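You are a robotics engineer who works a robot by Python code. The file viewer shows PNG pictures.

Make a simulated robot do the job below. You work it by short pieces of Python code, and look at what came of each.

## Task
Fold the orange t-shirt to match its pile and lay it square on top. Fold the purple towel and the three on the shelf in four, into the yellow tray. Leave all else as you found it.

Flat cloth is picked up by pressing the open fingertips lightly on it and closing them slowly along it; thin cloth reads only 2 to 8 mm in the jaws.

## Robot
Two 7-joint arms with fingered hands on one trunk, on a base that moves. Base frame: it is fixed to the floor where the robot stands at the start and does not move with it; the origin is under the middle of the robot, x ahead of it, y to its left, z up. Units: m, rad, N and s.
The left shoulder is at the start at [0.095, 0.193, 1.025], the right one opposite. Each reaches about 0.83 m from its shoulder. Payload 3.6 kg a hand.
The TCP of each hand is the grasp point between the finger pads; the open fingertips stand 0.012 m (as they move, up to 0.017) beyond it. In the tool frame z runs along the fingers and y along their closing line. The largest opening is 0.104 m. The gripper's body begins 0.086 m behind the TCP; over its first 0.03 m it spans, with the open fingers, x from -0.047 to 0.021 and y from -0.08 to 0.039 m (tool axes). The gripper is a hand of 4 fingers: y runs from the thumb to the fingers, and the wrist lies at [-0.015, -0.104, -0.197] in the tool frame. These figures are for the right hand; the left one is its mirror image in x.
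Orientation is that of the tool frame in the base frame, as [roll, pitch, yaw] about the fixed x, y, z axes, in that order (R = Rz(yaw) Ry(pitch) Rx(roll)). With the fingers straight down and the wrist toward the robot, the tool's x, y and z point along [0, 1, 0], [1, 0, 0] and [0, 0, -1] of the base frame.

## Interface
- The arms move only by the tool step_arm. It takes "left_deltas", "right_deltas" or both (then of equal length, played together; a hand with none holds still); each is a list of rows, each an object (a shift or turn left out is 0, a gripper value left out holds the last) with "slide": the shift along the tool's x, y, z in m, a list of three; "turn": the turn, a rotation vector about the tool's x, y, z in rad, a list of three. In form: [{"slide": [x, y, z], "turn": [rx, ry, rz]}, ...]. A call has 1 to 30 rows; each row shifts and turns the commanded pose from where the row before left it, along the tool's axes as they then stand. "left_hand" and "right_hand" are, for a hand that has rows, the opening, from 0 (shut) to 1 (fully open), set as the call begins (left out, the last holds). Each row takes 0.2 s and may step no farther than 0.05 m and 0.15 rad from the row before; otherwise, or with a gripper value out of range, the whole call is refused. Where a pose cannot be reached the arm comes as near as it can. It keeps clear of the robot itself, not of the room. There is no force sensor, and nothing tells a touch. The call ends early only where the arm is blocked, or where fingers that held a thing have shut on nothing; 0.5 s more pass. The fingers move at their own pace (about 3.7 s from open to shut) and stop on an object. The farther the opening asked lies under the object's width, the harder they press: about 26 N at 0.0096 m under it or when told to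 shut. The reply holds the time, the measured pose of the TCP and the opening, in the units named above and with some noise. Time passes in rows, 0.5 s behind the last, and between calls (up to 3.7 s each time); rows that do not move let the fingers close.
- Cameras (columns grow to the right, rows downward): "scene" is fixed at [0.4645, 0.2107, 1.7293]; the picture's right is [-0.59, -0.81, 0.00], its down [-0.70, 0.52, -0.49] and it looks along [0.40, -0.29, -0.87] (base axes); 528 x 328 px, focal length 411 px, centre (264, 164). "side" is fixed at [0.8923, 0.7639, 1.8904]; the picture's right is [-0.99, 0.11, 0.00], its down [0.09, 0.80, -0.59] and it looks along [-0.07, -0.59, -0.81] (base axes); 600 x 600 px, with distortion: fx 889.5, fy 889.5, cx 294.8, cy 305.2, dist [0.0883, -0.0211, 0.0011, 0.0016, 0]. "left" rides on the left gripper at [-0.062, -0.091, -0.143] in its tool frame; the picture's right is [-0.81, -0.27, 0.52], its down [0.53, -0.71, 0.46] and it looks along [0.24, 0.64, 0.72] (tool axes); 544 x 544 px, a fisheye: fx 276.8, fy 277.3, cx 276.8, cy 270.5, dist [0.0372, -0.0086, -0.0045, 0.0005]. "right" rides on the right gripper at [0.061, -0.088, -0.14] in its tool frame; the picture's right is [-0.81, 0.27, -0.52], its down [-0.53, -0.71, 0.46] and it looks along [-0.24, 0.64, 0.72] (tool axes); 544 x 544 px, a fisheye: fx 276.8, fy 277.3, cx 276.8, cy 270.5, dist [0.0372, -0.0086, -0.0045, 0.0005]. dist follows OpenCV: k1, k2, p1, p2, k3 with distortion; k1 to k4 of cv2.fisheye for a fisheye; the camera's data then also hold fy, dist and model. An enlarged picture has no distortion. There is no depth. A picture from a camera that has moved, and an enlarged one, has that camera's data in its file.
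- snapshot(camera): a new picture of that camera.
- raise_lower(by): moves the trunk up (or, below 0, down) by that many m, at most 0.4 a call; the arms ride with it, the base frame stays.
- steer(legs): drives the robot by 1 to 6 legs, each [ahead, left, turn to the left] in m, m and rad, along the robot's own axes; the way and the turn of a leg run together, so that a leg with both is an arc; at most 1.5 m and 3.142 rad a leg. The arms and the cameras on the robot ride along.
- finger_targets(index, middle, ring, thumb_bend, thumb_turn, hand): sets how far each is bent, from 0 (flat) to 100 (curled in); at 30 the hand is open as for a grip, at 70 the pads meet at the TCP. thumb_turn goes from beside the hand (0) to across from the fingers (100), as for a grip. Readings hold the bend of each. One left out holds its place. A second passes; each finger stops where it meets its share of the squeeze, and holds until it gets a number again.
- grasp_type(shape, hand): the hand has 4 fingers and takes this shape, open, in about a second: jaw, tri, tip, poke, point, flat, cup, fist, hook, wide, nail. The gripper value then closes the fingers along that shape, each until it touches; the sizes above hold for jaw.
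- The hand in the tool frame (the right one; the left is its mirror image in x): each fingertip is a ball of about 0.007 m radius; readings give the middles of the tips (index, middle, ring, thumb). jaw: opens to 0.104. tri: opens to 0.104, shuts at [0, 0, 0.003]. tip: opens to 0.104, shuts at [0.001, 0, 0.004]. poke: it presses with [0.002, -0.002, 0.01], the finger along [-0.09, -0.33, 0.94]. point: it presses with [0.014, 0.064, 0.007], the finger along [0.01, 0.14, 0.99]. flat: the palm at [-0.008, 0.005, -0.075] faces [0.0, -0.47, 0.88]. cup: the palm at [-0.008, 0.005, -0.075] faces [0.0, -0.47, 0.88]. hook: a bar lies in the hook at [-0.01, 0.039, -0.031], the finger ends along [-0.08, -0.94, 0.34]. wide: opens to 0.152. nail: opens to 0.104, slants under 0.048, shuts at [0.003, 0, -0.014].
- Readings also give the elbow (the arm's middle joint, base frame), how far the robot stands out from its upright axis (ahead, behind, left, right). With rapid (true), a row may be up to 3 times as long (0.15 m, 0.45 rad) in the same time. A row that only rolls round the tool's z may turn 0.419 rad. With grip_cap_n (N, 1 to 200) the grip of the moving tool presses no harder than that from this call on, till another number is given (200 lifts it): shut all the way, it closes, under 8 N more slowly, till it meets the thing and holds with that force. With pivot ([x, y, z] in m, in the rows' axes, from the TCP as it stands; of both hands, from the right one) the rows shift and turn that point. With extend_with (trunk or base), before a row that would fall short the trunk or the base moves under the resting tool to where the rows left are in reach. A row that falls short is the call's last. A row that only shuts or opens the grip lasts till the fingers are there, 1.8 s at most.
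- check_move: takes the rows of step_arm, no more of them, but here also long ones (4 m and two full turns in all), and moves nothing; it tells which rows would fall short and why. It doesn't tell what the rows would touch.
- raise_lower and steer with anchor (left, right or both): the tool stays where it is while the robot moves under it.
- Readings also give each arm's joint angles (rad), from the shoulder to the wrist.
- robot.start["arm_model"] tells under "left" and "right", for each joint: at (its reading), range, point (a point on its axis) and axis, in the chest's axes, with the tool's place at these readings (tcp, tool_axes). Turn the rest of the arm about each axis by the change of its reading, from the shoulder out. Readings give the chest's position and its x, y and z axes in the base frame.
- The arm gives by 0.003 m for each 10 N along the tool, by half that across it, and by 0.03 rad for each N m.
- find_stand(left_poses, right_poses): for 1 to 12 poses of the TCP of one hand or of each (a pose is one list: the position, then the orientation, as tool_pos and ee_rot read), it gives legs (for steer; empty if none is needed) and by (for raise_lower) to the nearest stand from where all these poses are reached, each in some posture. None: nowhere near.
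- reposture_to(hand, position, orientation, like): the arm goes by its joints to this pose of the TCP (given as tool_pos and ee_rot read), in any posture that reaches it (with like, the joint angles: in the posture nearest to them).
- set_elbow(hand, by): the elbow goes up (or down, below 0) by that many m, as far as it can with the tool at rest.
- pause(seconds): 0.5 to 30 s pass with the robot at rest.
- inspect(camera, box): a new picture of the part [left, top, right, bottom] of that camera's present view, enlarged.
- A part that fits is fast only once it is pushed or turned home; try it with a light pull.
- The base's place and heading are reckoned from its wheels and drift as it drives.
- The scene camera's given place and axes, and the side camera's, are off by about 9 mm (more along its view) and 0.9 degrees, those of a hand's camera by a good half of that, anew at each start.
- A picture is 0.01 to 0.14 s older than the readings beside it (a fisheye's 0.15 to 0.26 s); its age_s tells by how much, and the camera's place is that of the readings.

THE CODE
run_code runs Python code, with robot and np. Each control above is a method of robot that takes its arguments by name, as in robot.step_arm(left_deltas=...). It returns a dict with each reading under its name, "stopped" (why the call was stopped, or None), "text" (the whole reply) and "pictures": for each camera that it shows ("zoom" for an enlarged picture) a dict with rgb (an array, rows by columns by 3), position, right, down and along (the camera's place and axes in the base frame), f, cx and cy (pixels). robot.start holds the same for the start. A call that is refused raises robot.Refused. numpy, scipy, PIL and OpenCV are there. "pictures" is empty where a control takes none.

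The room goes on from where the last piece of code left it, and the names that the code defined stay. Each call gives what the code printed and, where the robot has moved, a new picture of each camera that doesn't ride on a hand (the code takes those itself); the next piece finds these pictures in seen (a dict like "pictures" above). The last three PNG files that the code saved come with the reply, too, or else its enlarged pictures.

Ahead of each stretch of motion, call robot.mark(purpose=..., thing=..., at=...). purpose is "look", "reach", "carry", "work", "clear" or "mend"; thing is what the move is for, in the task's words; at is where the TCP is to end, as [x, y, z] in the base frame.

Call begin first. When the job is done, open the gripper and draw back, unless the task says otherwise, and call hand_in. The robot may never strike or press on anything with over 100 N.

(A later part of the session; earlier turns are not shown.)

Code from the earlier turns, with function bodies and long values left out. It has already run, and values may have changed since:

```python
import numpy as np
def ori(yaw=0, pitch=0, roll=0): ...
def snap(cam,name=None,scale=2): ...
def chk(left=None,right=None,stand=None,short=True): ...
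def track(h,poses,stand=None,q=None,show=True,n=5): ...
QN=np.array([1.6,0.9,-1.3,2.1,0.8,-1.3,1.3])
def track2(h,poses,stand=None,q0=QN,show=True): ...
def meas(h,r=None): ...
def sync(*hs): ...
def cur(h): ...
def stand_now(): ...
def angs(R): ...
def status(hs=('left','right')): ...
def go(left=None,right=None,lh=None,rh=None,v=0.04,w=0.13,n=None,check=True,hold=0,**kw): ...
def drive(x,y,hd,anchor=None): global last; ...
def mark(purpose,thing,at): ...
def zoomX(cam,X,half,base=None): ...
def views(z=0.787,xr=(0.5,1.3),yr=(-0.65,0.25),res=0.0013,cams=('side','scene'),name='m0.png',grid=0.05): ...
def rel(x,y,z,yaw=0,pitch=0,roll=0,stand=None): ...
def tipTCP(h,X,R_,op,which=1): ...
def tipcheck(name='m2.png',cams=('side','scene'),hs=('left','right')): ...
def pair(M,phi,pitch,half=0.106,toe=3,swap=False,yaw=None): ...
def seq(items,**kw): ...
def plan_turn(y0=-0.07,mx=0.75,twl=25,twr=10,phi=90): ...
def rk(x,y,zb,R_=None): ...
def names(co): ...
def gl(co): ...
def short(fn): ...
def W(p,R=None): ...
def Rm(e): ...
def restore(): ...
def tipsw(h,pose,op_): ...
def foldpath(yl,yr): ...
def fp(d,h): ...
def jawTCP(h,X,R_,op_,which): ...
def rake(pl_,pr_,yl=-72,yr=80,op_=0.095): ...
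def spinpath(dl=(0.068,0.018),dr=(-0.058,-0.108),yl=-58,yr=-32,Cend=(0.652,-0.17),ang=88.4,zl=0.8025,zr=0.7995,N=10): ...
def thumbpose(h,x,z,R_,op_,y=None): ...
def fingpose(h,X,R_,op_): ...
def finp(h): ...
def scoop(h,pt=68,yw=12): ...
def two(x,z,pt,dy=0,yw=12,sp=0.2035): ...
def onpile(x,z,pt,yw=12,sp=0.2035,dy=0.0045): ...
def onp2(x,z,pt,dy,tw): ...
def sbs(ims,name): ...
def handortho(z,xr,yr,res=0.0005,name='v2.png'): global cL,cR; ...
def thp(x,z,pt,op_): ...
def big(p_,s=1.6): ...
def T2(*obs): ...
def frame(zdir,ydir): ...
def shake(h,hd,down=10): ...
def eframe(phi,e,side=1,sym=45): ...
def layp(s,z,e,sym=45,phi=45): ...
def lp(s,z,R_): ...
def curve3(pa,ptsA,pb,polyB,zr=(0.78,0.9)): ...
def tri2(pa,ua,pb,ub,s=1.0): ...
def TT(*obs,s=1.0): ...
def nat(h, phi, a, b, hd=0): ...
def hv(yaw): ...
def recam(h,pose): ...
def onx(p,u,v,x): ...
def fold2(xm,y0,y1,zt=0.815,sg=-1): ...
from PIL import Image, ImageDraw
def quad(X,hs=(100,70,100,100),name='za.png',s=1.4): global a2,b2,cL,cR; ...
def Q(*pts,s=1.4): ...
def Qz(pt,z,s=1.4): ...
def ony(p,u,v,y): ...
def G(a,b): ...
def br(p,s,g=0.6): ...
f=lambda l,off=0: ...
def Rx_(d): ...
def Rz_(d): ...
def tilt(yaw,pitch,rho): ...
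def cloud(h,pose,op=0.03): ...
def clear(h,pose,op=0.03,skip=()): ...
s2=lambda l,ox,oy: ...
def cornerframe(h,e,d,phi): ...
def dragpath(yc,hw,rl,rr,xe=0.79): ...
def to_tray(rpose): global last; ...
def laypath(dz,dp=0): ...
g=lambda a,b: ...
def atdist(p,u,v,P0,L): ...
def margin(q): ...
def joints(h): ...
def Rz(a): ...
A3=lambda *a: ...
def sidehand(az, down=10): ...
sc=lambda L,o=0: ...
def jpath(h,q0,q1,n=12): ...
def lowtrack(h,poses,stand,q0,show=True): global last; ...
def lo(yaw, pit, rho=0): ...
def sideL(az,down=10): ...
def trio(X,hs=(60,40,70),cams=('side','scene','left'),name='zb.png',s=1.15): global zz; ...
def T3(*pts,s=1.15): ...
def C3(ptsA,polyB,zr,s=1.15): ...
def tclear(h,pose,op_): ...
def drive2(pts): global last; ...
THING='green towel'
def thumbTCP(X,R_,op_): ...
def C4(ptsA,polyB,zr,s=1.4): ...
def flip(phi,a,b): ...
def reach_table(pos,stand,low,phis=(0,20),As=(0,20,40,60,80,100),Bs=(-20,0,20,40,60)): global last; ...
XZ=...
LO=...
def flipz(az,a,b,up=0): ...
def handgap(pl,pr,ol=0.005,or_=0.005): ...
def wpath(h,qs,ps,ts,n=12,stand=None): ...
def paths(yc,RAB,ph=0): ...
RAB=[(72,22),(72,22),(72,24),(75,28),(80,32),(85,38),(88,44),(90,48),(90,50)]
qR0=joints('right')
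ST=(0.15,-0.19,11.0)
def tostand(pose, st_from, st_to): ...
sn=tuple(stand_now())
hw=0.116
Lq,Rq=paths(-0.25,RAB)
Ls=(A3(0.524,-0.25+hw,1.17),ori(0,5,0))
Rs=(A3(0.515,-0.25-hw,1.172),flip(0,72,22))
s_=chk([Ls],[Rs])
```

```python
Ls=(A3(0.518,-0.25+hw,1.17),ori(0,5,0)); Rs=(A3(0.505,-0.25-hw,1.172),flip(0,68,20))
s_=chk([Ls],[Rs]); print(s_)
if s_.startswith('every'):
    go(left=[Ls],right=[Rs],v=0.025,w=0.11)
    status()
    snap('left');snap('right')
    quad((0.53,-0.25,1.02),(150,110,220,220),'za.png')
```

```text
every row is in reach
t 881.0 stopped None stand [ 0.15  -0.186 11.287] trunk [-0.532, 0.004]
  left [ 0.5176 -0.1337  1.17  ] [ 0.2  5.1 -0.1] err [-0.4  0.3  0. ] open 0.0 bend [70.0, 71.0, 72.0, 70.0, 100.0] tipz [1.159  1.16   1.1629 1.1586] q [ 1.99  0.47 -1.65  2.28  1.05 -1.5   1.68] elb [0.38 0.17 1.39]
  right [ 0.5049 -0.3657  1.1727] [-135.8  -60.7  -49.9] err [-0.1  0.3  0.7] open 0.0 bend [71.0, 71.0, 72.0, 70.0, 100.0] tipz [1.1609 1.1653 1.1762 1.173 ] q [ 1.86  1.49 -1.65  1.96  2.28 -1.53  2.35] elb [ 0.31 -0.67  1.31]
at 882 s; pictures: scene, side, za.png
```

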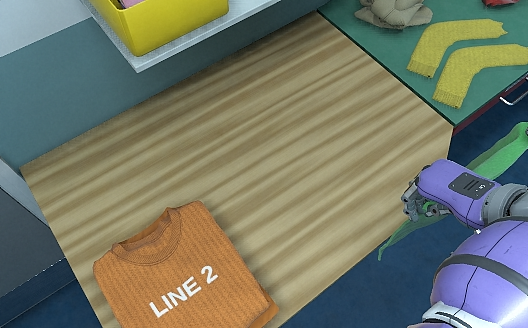

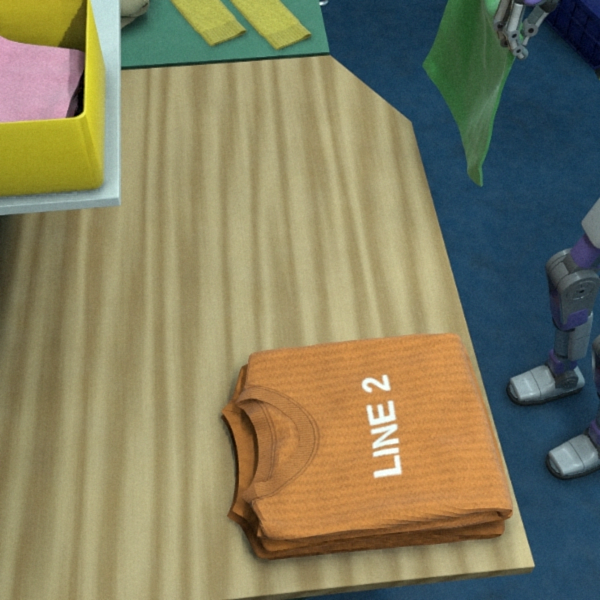

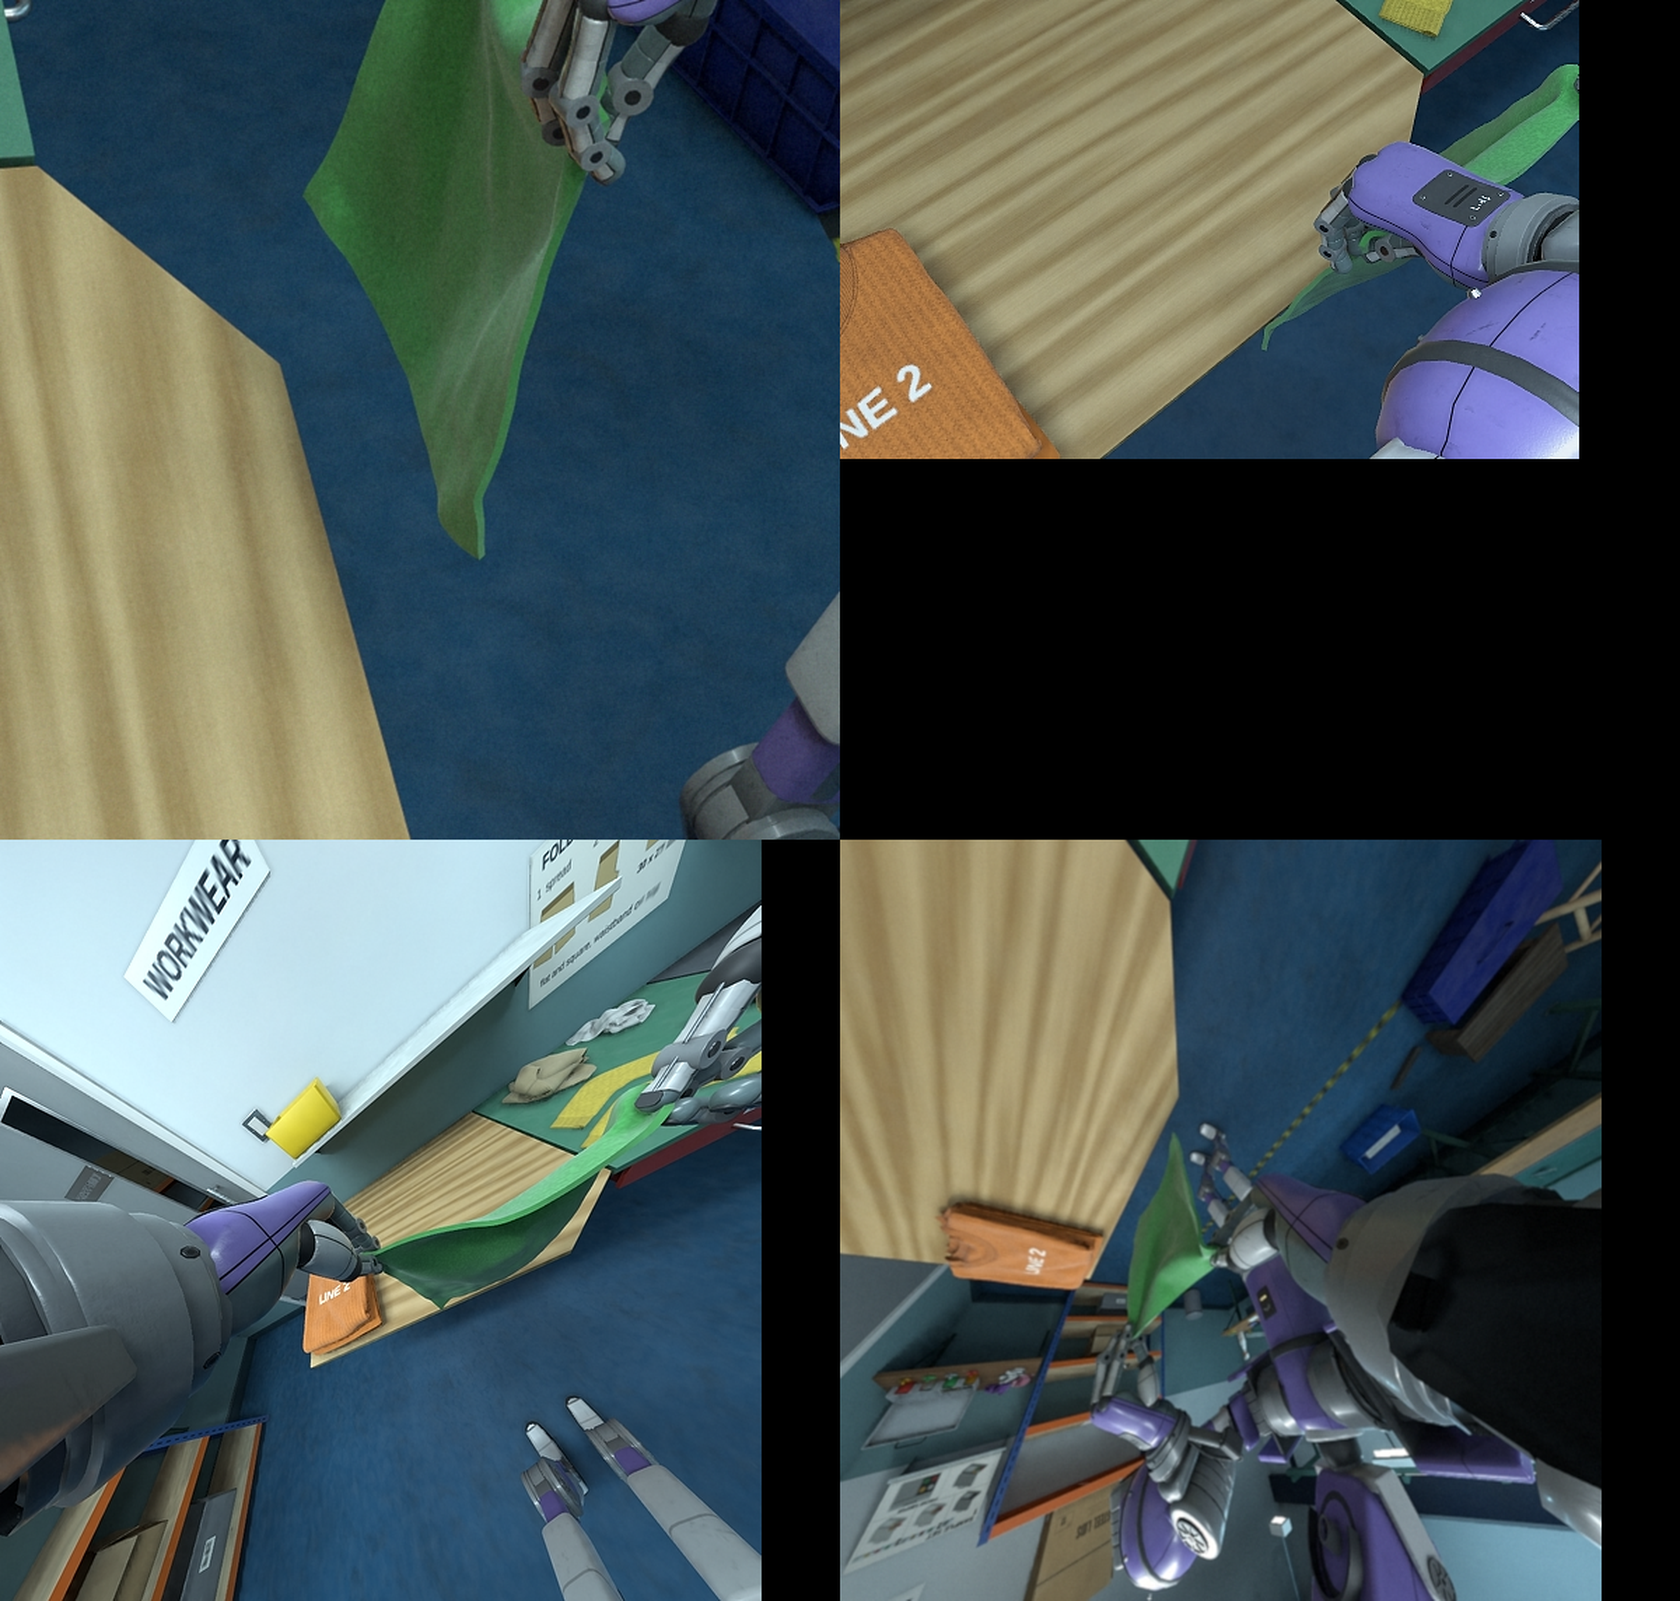

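```python
Ac=Q((304,196),(1173,1134)); Dc=Q((481,557),(1266,349),(443,1310))
print(np.linalg.norm(Ac-Dc))
print(np.linalg.norm(Ac-meas('right')[0]),np.linalg.norm(Dc-meas('left')[0]))
zl=zoomX('left',meas('right')[0],45,base=snap('left')); zr=zoomX('right',meas('left')[0],40,base=snap('right'))
zl2=zoomX('left',meas('left')[0],60,base=snap('left')); zr2=zoomX('right',meas('right')[0],60,base=snap('right'))
im=Image.new('RGB',(1088,1088))
for z,o in zip((zl,zr,zl2,zr2),[(0,0),(544,0),(0,544),(544,544)]): im.paste(Image.fromarray(z['rgb']),o)
im.resize((1500,1500),Image.LANCZOS).save('zb.png')
```

```text
(array([ 0.561 , -0.3843,  0.9361]), array([6.5, 6.5]))
(array([ 0.5213, -0.1277,  0.914 ]), array([2.9, 3. , 5.8]))
0.26059174967753673
0.2438703138965463 0.2560970323920212
Traceback (most recent call last):
  File "code375", line 7, in <module>
    for z,o in zip((zl,zr,zl2,zr2),[(0,0),(544,0),(0,544),(544,544)]): im.paste(Image.fromarray(z['rgb']),o)
                                                                                                ~^^^^^^^
TypeError: 'NoneType' object is not subscriptable
at 883 s; pictures: 2557_zoom.png, 2559_zoom.png, 2561_zoom.png
```

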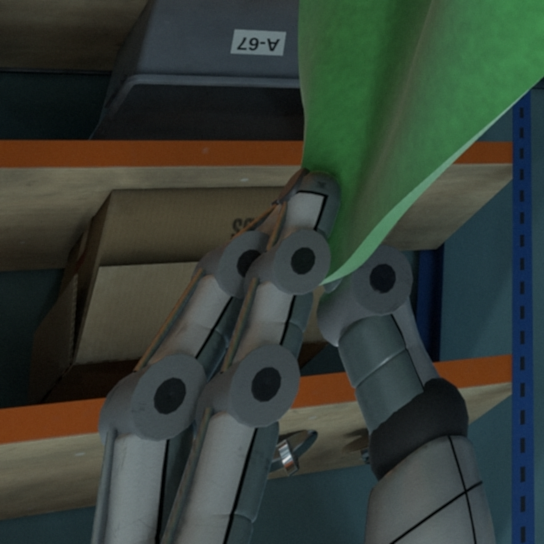

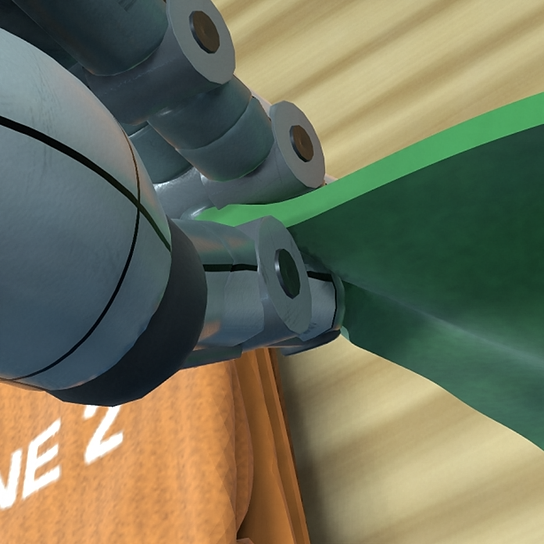

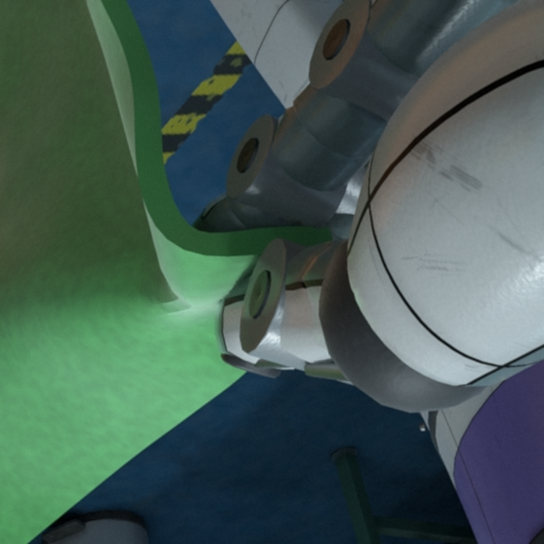

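```python
Ls=(A3(0.508,-0.25+hw,1.17),ori(-6,3,0)); Rs=(A3(0.475,-0.25-hw+0.002,1.165),flip(0,64,16))
print(chk([Ls],[Rs]))
st=tuple(stand_now())
lowtrack('left',[(Ls[0]-A3(0,0,0.18),Ls[1])],st,joints('left')); lowtrack('right',[(Rs[0]-A3(0,0,0.18),Rs[1])],st,joints('right'));
```

```text
every row is in reach
left [ 0.51 -0.13  0.99] err 0.042 [ 2.37  0.58 -1.46  2.48  1.26 -1.73  1.76] elbow [0.49 0.15 1.19] wrist [ 0.42 -0.13  1.19]
right [ 0.48 -0.36  0.99] err 0.000 [ 1.72  1.45 -1.11  2.15  2.33 -1.52  2.43] elbow [ 0.29 -0.69  1.11] wrist [ 0.53 -0.52  1.13]
at 883 s; pictures: scene, side
```

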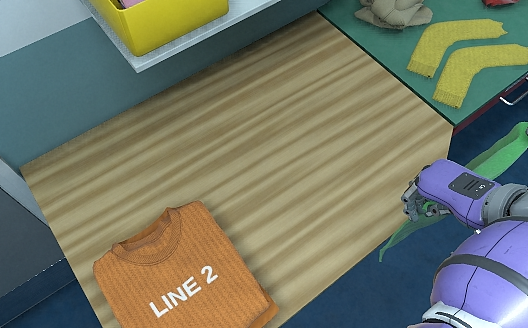

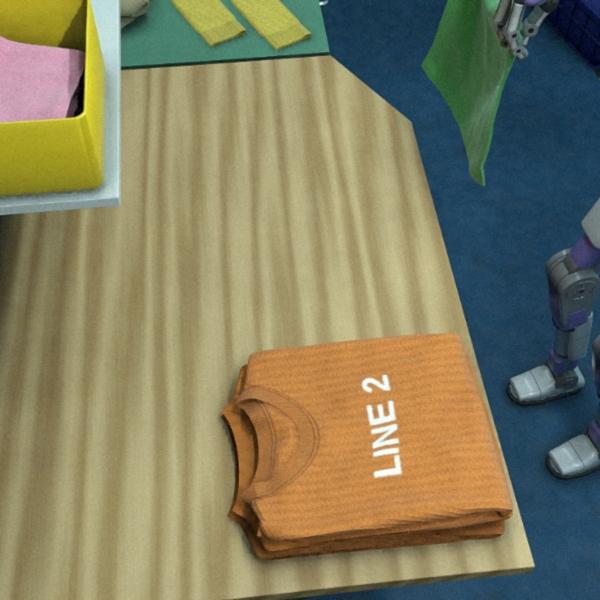

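```python
Ls=(A3(0.518,-0.25+hw,1.17),ori(0,-2,0)); Rs=(A3(0.475,-0.25-hw+0.004,1.165),flip(0,64,16))
o_=lowtrack('left',[(Ls[0]-A3(0,0,0.18),Ls[1])],st,joints('left'))
s_=chk([Ls],[Rs]); print(s_, np.linalg.norm(Ls[0]-Rs[0]))
if s_.startswith('every') and o_[0][1]<0.002:
    mark('carry',THING,[0.518,-0.134,0.99])
    go(left=[Ls],right=[Rs],v=0.008)
    last=robot.raise_lower(by=-0.18); print(last['stopped']); sync('left'); sync('right')
    status()
    snap('left');snap('right')
    quad((0.53,-0.25,0.85),(150,110,220,220),'za.png')
```

```text
left [ 0.52 -0.13  0.99] err 0.010 [ 2.35  0.6  -1.45  2.48  1.31 -1.76  1.84] elbow [0.49 0.16 1.18] wrist [ 0.43 -0.12  1.19]
every row is in reach 0.23207326429384317
at 883 s; pictures: scene, side
```

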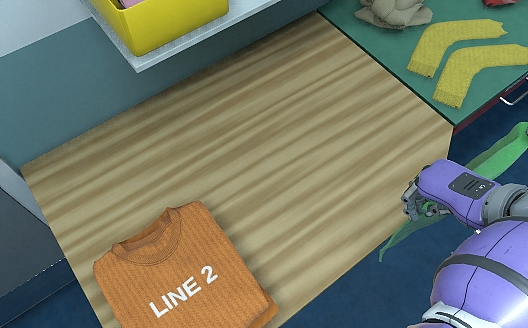

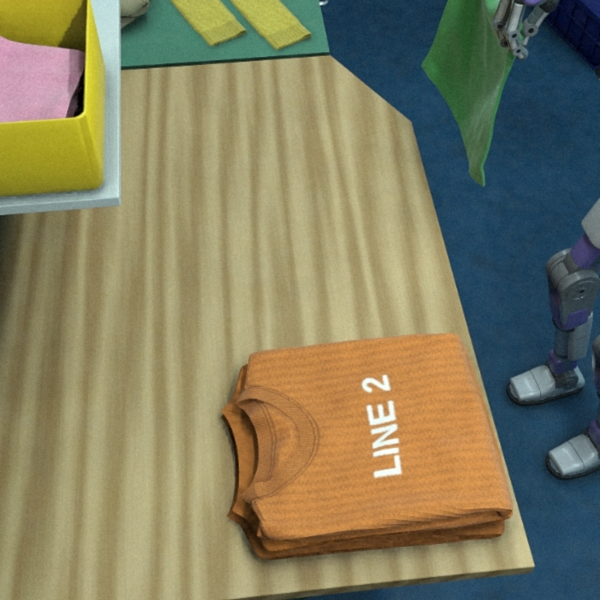

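```python
def lowtrack(h,poses,stand,q0,show=True):
    global last
    keep=last; l2=dict(last); b=np.array(last['robot x, y, heading']); Rb=Rz_(np.degrees(b[2]))
    l2['chest position']=list(A3(b[0],b[1],0)+Rb@A3(0.0594,0,1.1298)); l2['chest axes']=[list(Rb@np.array(a)) for a in [[0.8525,0,-0.5227],[0,1,0],[0.5227,0,0.8525]]]
    last=l2
    try: return track2(h,poses,stand,q0,show)
    finally: last=keep
Ls=(A3(0.518,-0.25+hw,1.17),ori(0,0,0))
o_=lowtrack('left',[(Ls[0]-A3(0,0,0.18),Ls[1])],None,joints('left')); o2=lowtrack('right',[(Rs[0]-A3(0,0,0.18),Rs[1])],None,joints('right'))
s_=chk([Ls],[Rs]); print(s_)
if s_.startswith('every') and o_[0][1]<0.002 and o2[0][1]<0.002:
    mark('carry',THING,[0.518,-0.134,0.99])
    go(left=[Ls],right=[Rs],v=0.008)
    last=robot.raise_lower(by=-0.18); print(last['stopped']); sync('left'); sync('right')
    status()
    snap('left');snap('right')
    quad((0.53,-0.25,0.85),(150,110,220,220),'za.png')
```

```text
left [ 0.52 -0.13  0.99] err 0.000 [ 2.32  0.4  -1.46  2.4   1.21 -1.71  1.77] elbow [0.46 0.17 1.18] wrist [ 0.41 -0.12  1.19]
right [ 0.48 -0.36  0.99] err 0.000 [ 1.53  1.84 -1.04  2.25  2.44 -1.4   2.24] elbow [ 0.28 -0.67  1.16] wrist [ 0.53 -0.52  1.13]
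every row is in reach
None
t 887.7 stopped None stand [ 0.15  -0.186 11.287] trunk [-0.352, 0.184]
  left [ 0.5174 -0.1339  0.9912] [ 0.1 -0.1  0. ] err [0. 0. 0.] open 0.0 bend [70.0, 71.0, 72.0, 70.0, 100.0] tipz [0.9799 0.9809 0.9842 0.9804] q [ 2.01  0.33 -1.18  2.42  1.09 -2.02  1.64] elb [0.48 0.15 1.1 ]
  right [ 0.4747 -0.3613  0.986 ] [-146.6  -59.9  -60.2] err [0. 0. 0.] open 0.0 bend [71.0, 71.0, 72.0, 70.0, 100.0] tipz [0.9741 0.9797 0.9911 0.9866] q [ 1.21  1.93 -0.8   2.27  2.52 -1.31  2.14] elb [ 0.29 -0.66  1.2 ]
at 888 s; pictures: scene, side, za.png
```

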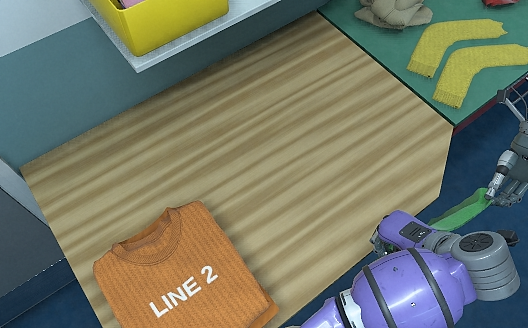

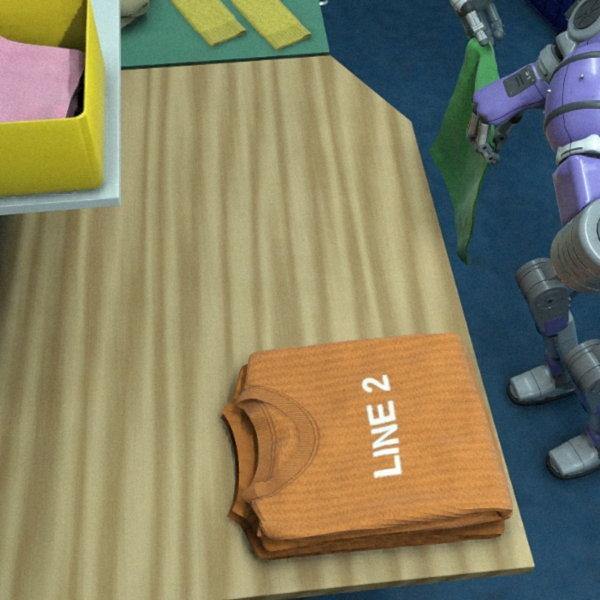

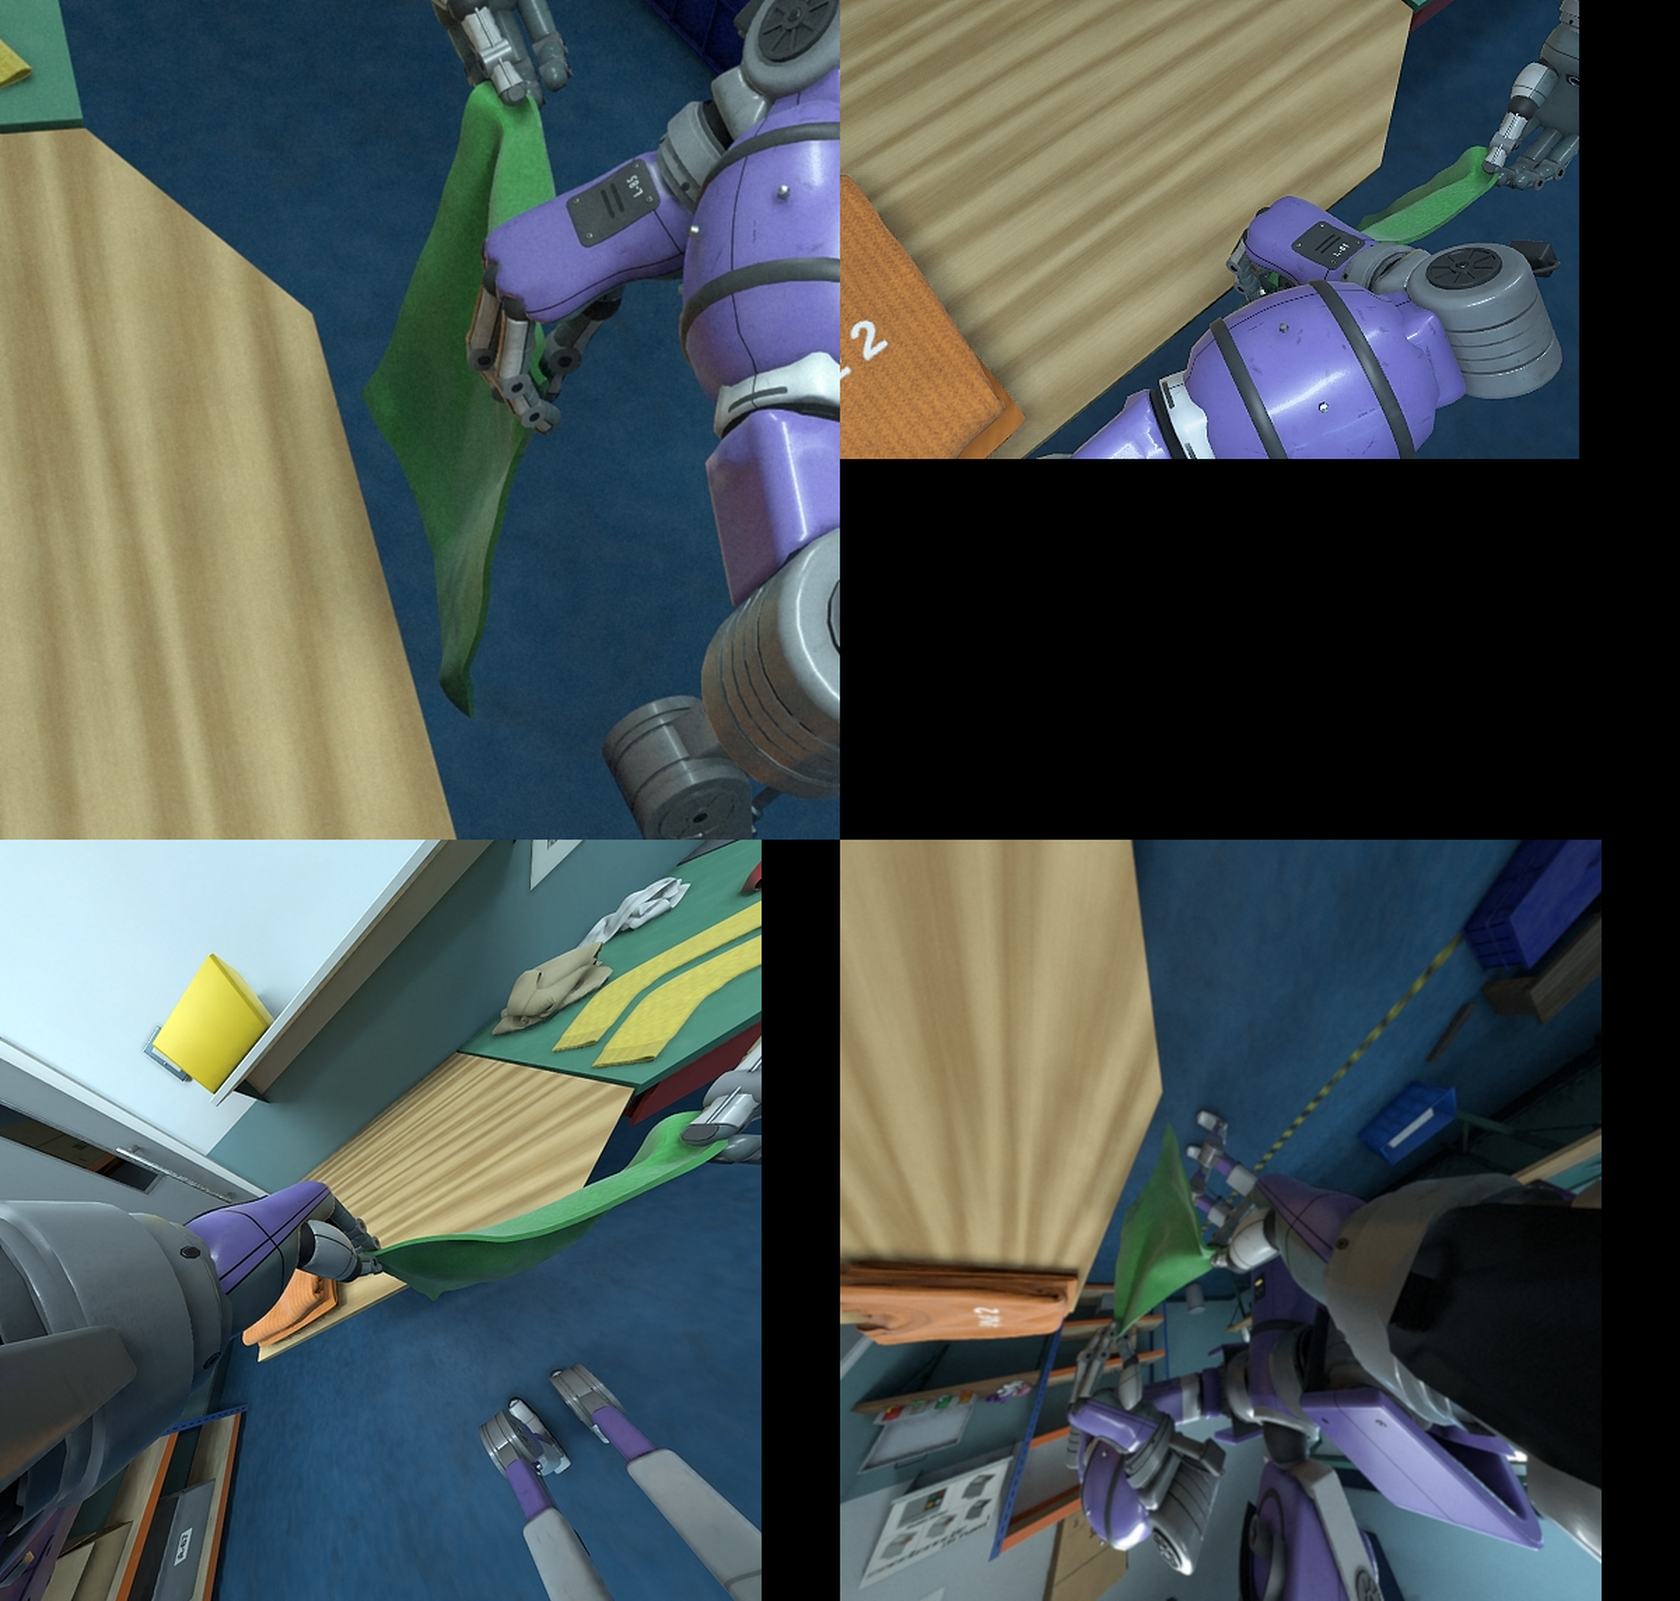

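```python
yl=-0.25+hw; yr=-0.25-hw+0.002
L=[(A3(0.60,yl,0.948),ori(0,-5,0)),(A3(0.70,yl,0.90),ori(0,-10,0)),(A3(0.775,yl,0.885),ori(0,-10,0))]
Rr=[(A3(0.568,yr,0.944),flip(0,62,15)),(A3(0.672,yr,0.898),flip(0,62,15)),(A3(0.748,yr,0.883),flip(0,64,17))]
s_=chk(L,Rr); print(s_)
if s_.startswith('every'):
    mark('work',THING,L[-1][0])
    go(left=L,right=Rr,v=0.025)
    status()
    snap('left');snap('right')
    quad((0.67,-0.25,0.81),(130,80,220,220),'za.png')
```

```text
every row is in reach
t 891.8 stopped None stand [ 0.15  -0.186 11.287] trunk [-0.352, 0.184]
  left [ 0.7748 -0.1348  0.8842] [ -0.1 -10.1   0. ] err [-0.2 -0.8 -0.8] open 0.0 bend [70.0, 71.0, 72.0, 70.0, 100.0] tipz [0.8724 0.8734 0.8773 0.8746] q [ 2.01  0.11 -1.47  1.17  1.07 -1.31  0.9 ] elb [0.5  0.08 1.09]
  right [ 0.7472 -0.3643  0.8815] [-145.3  -59.2  -59.6] err [-0.8 -0.3 -1.5] open 0.0 bend [71.0, 71.0, 72.0, 70.0, 100.0] tipz [0.8695 0.8752 0.8867 0.8821] q [ 1.61  0.82 -0.8   0.88  1.79 -1.91  1.99] elb [ 0.52 -0.53  1.02]
at 892 s; pictures: scene, side, za.png
```

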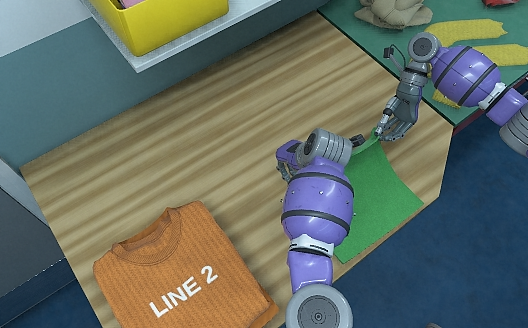

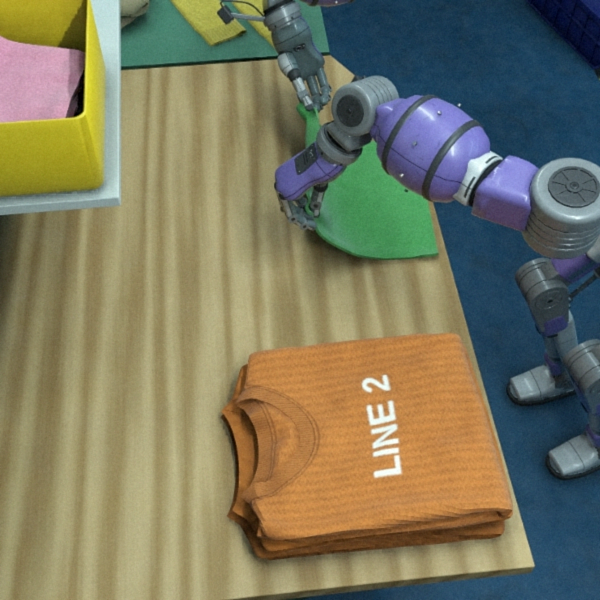

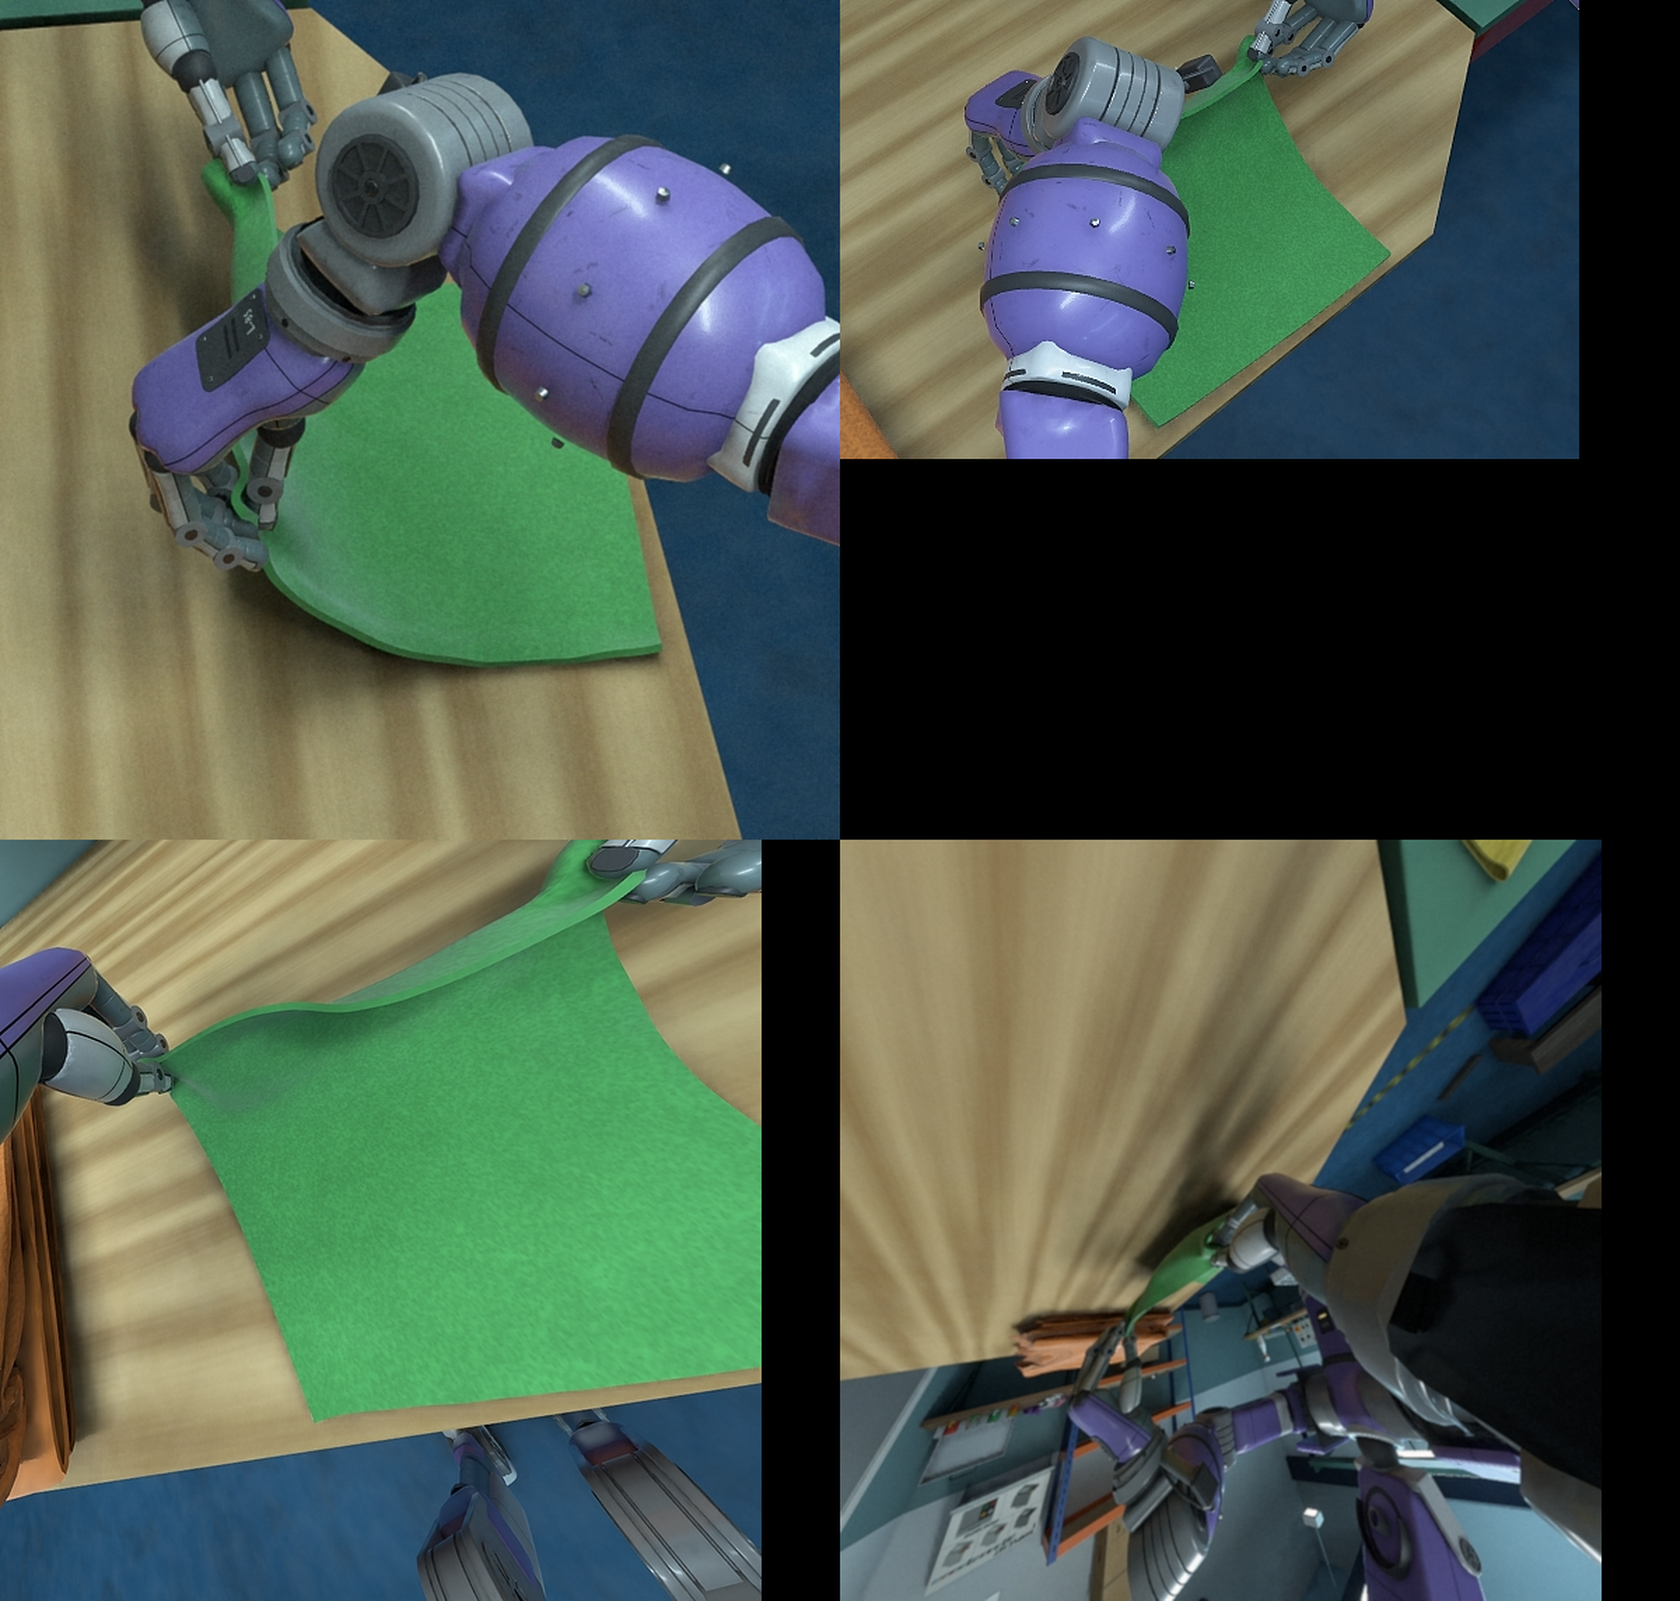

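```python
print('D',Qz((660,645),0.786),Qz((1158,425),0.786),Qz((314,1420),0.786))
print('A',Qz((1390,253),0.786))
print('edge',Qz((1290,325),0.786),Qz((740,1370),0.786),Qz((632,480),0.786))
print('table',Qz((1433,234),0.781),Qz((1300,340),0.781),Qz((400,1440),0.781),Qz((700,690),0.781))
print('right edge',Qz((1330,198),0.786),Qz((1300,155),0.79),'left edge',Qz((520,657),0.786),Qz((270,1300),0.786))
pl,Rl=meas('left'); pr,Rr_=meas('right')
bl=snap('left'); zs=[zoomX('side',pr,28),zoomX('side',pl,28),zoomX('left',pr,40,base=bl),zoomX('scene',pr,20)]
im=Image.new('RGB',(1200,1200))
for z,o in zip(zs,[(0,0),(600,0),(0,600),(600,600)]):
    if z is not None: im.paste(Image.fromarray(z['rgb']),o)
im.resize((1680,1680),Image.LANCZOS).save('zb.png')
```

```text
D [ 0.5709 -0.1104  0.786 ] [ 0.5735 -0.1082  0.786 ] [ 0.5701 -0.1034  0.786 ]
A [ 0.5663 -0.3721  0.786 ]
edge [ 0.5709 -0.2547  0.786 ] [ 0.5622 -0.2916  0.786 ] [ 0.5635 -0.2199  0.786 ]
table [ 0.5568 -0.4195  0.781 ] [ 0.5569 -0.2544  0.781 ] [ 0.5552 -0.1443  0.781 ] [ 0.5556 -0.0844  0.781 ]
right edge [ 0.635  -0.3694  0.786 ] [ 0.6811 -0.377   0.79  ] left edge [ 0.6408 -0.11    0.786 ] [ 0.6244 -0.1072  0.786 ]
at 892 s; pictures: zb.png
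```

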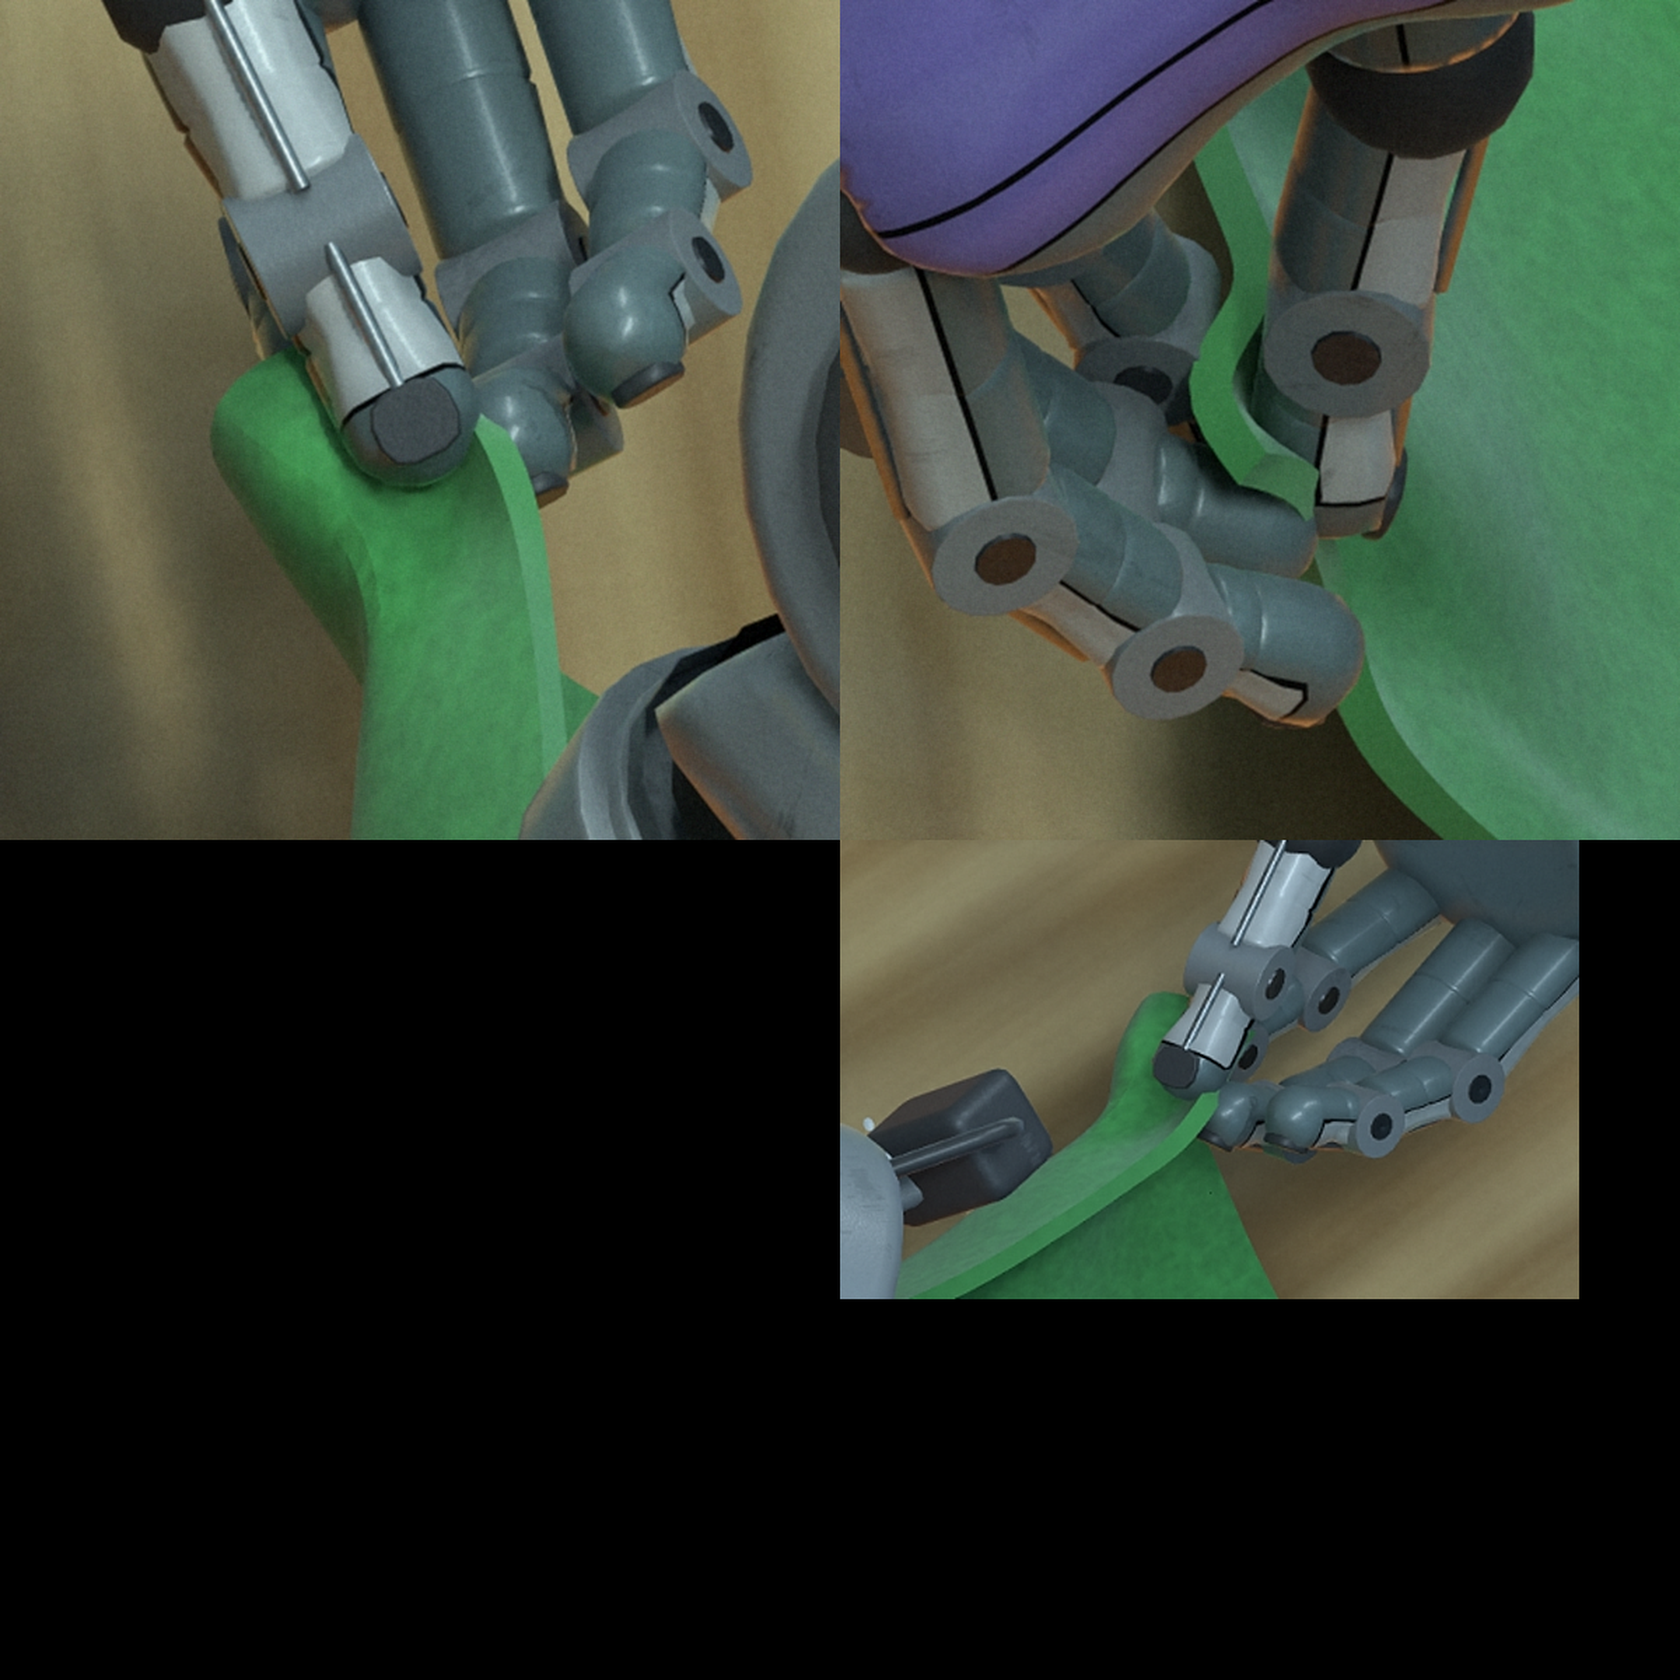

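```python
AB=[(10,10),(30,23),(55,40),(75,50),(88,56)]
Lx=[(0.745,-0.131,0.885),(0.687,-0.126,0.887),(0.637,-0.122,0.868),(0.606,-0.121,0.838),(0.600,-0.121,0.815)]
Rx_=[(0.722,-0.362,0.884),(0.667,-0.359,0.884),(0.618,-0.357,0.866),(0.588,-0.357,0.838),(0.581,-0.357,0.816)]
RAB2=[(68,22),(74,30),(81,38),(87,44),(90,46)]
L=[(A3(*p),nat('left',2,a,b)) for p,(a,b) in zip(Lx,AB)]
Rr=[(A3(*p),flip(0,a,b)) for p,(a,b) in zip(Rx_,RAB2)]
print([round(np.linalg.norm(l[0]-r[0]),3) for l,r in zip(L,Rr)])
print([handgap(l,r) for l,r in zip(L,Rr)])
print(clear('left',L[-1],0.005),clear('right',Rr[-1],0.005))
s_=chk(L,Rr); print(s_)
if s_.startswith('every'):
    mark('work',THING,L[-1][0])
    go(left=L,right=Rr,v=0.022,w=0.11)
    status()
    snap('left');snap('right')
    quad((0.63,-0.24,0.80),(120,70,220,220),'za.png')
```

```text
[np.float64(0.232), np.float64(0.234), np.float64(0.236), np.float64(0.237), np.float64(0.237)]
[(0.199, 'cam', 'thumb'), (0.198, 'cam', 'thumbIP'), (0.193, 'cam', 'thumbMP'), (0.19, 'cam', 'thumbMP'), (0.19, 'cam', 'thumbMP')]
{'table': (np.float64(0.018), 'thumb')} {'table': (np.float64(0.018), 'index')}
every row is in reach
t 894.9 stopped None stand [ 0.15  -0.186 11.287] trunk [-0.352, 0.184]
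  left [ 0.5994 -0.1209  0.8136] [-2.  32.  -0.1] err [-0.6  0.1 -1.4] open 0.0 bend [69.0, 71.0, 72.0, 70.0, 100.0] tipz [0.8046 0.8054 0.8059 0.8   ] q [ 1.69  0.48 -1.94  2.26 -0.28 -1.61  1.75] elb [0.42 0.18 0.99]
  right [ 0.5797 -0.3565  0.8153] [-90.5 -44.   -0.7] err [-1.3  0.5 -0.7] open 0.0 bend [70.0, 71.0, 72.0, 70.0, 100.0] tipz [0.8041 0.8023 0.809  0.812 ] q [ 1.15  1.36 -0.84  2.23  1.37 -1.4   2.57] elb [ 0.39 -0.64  1.06]
at 895 s; pictures: scene, side, za.png
```

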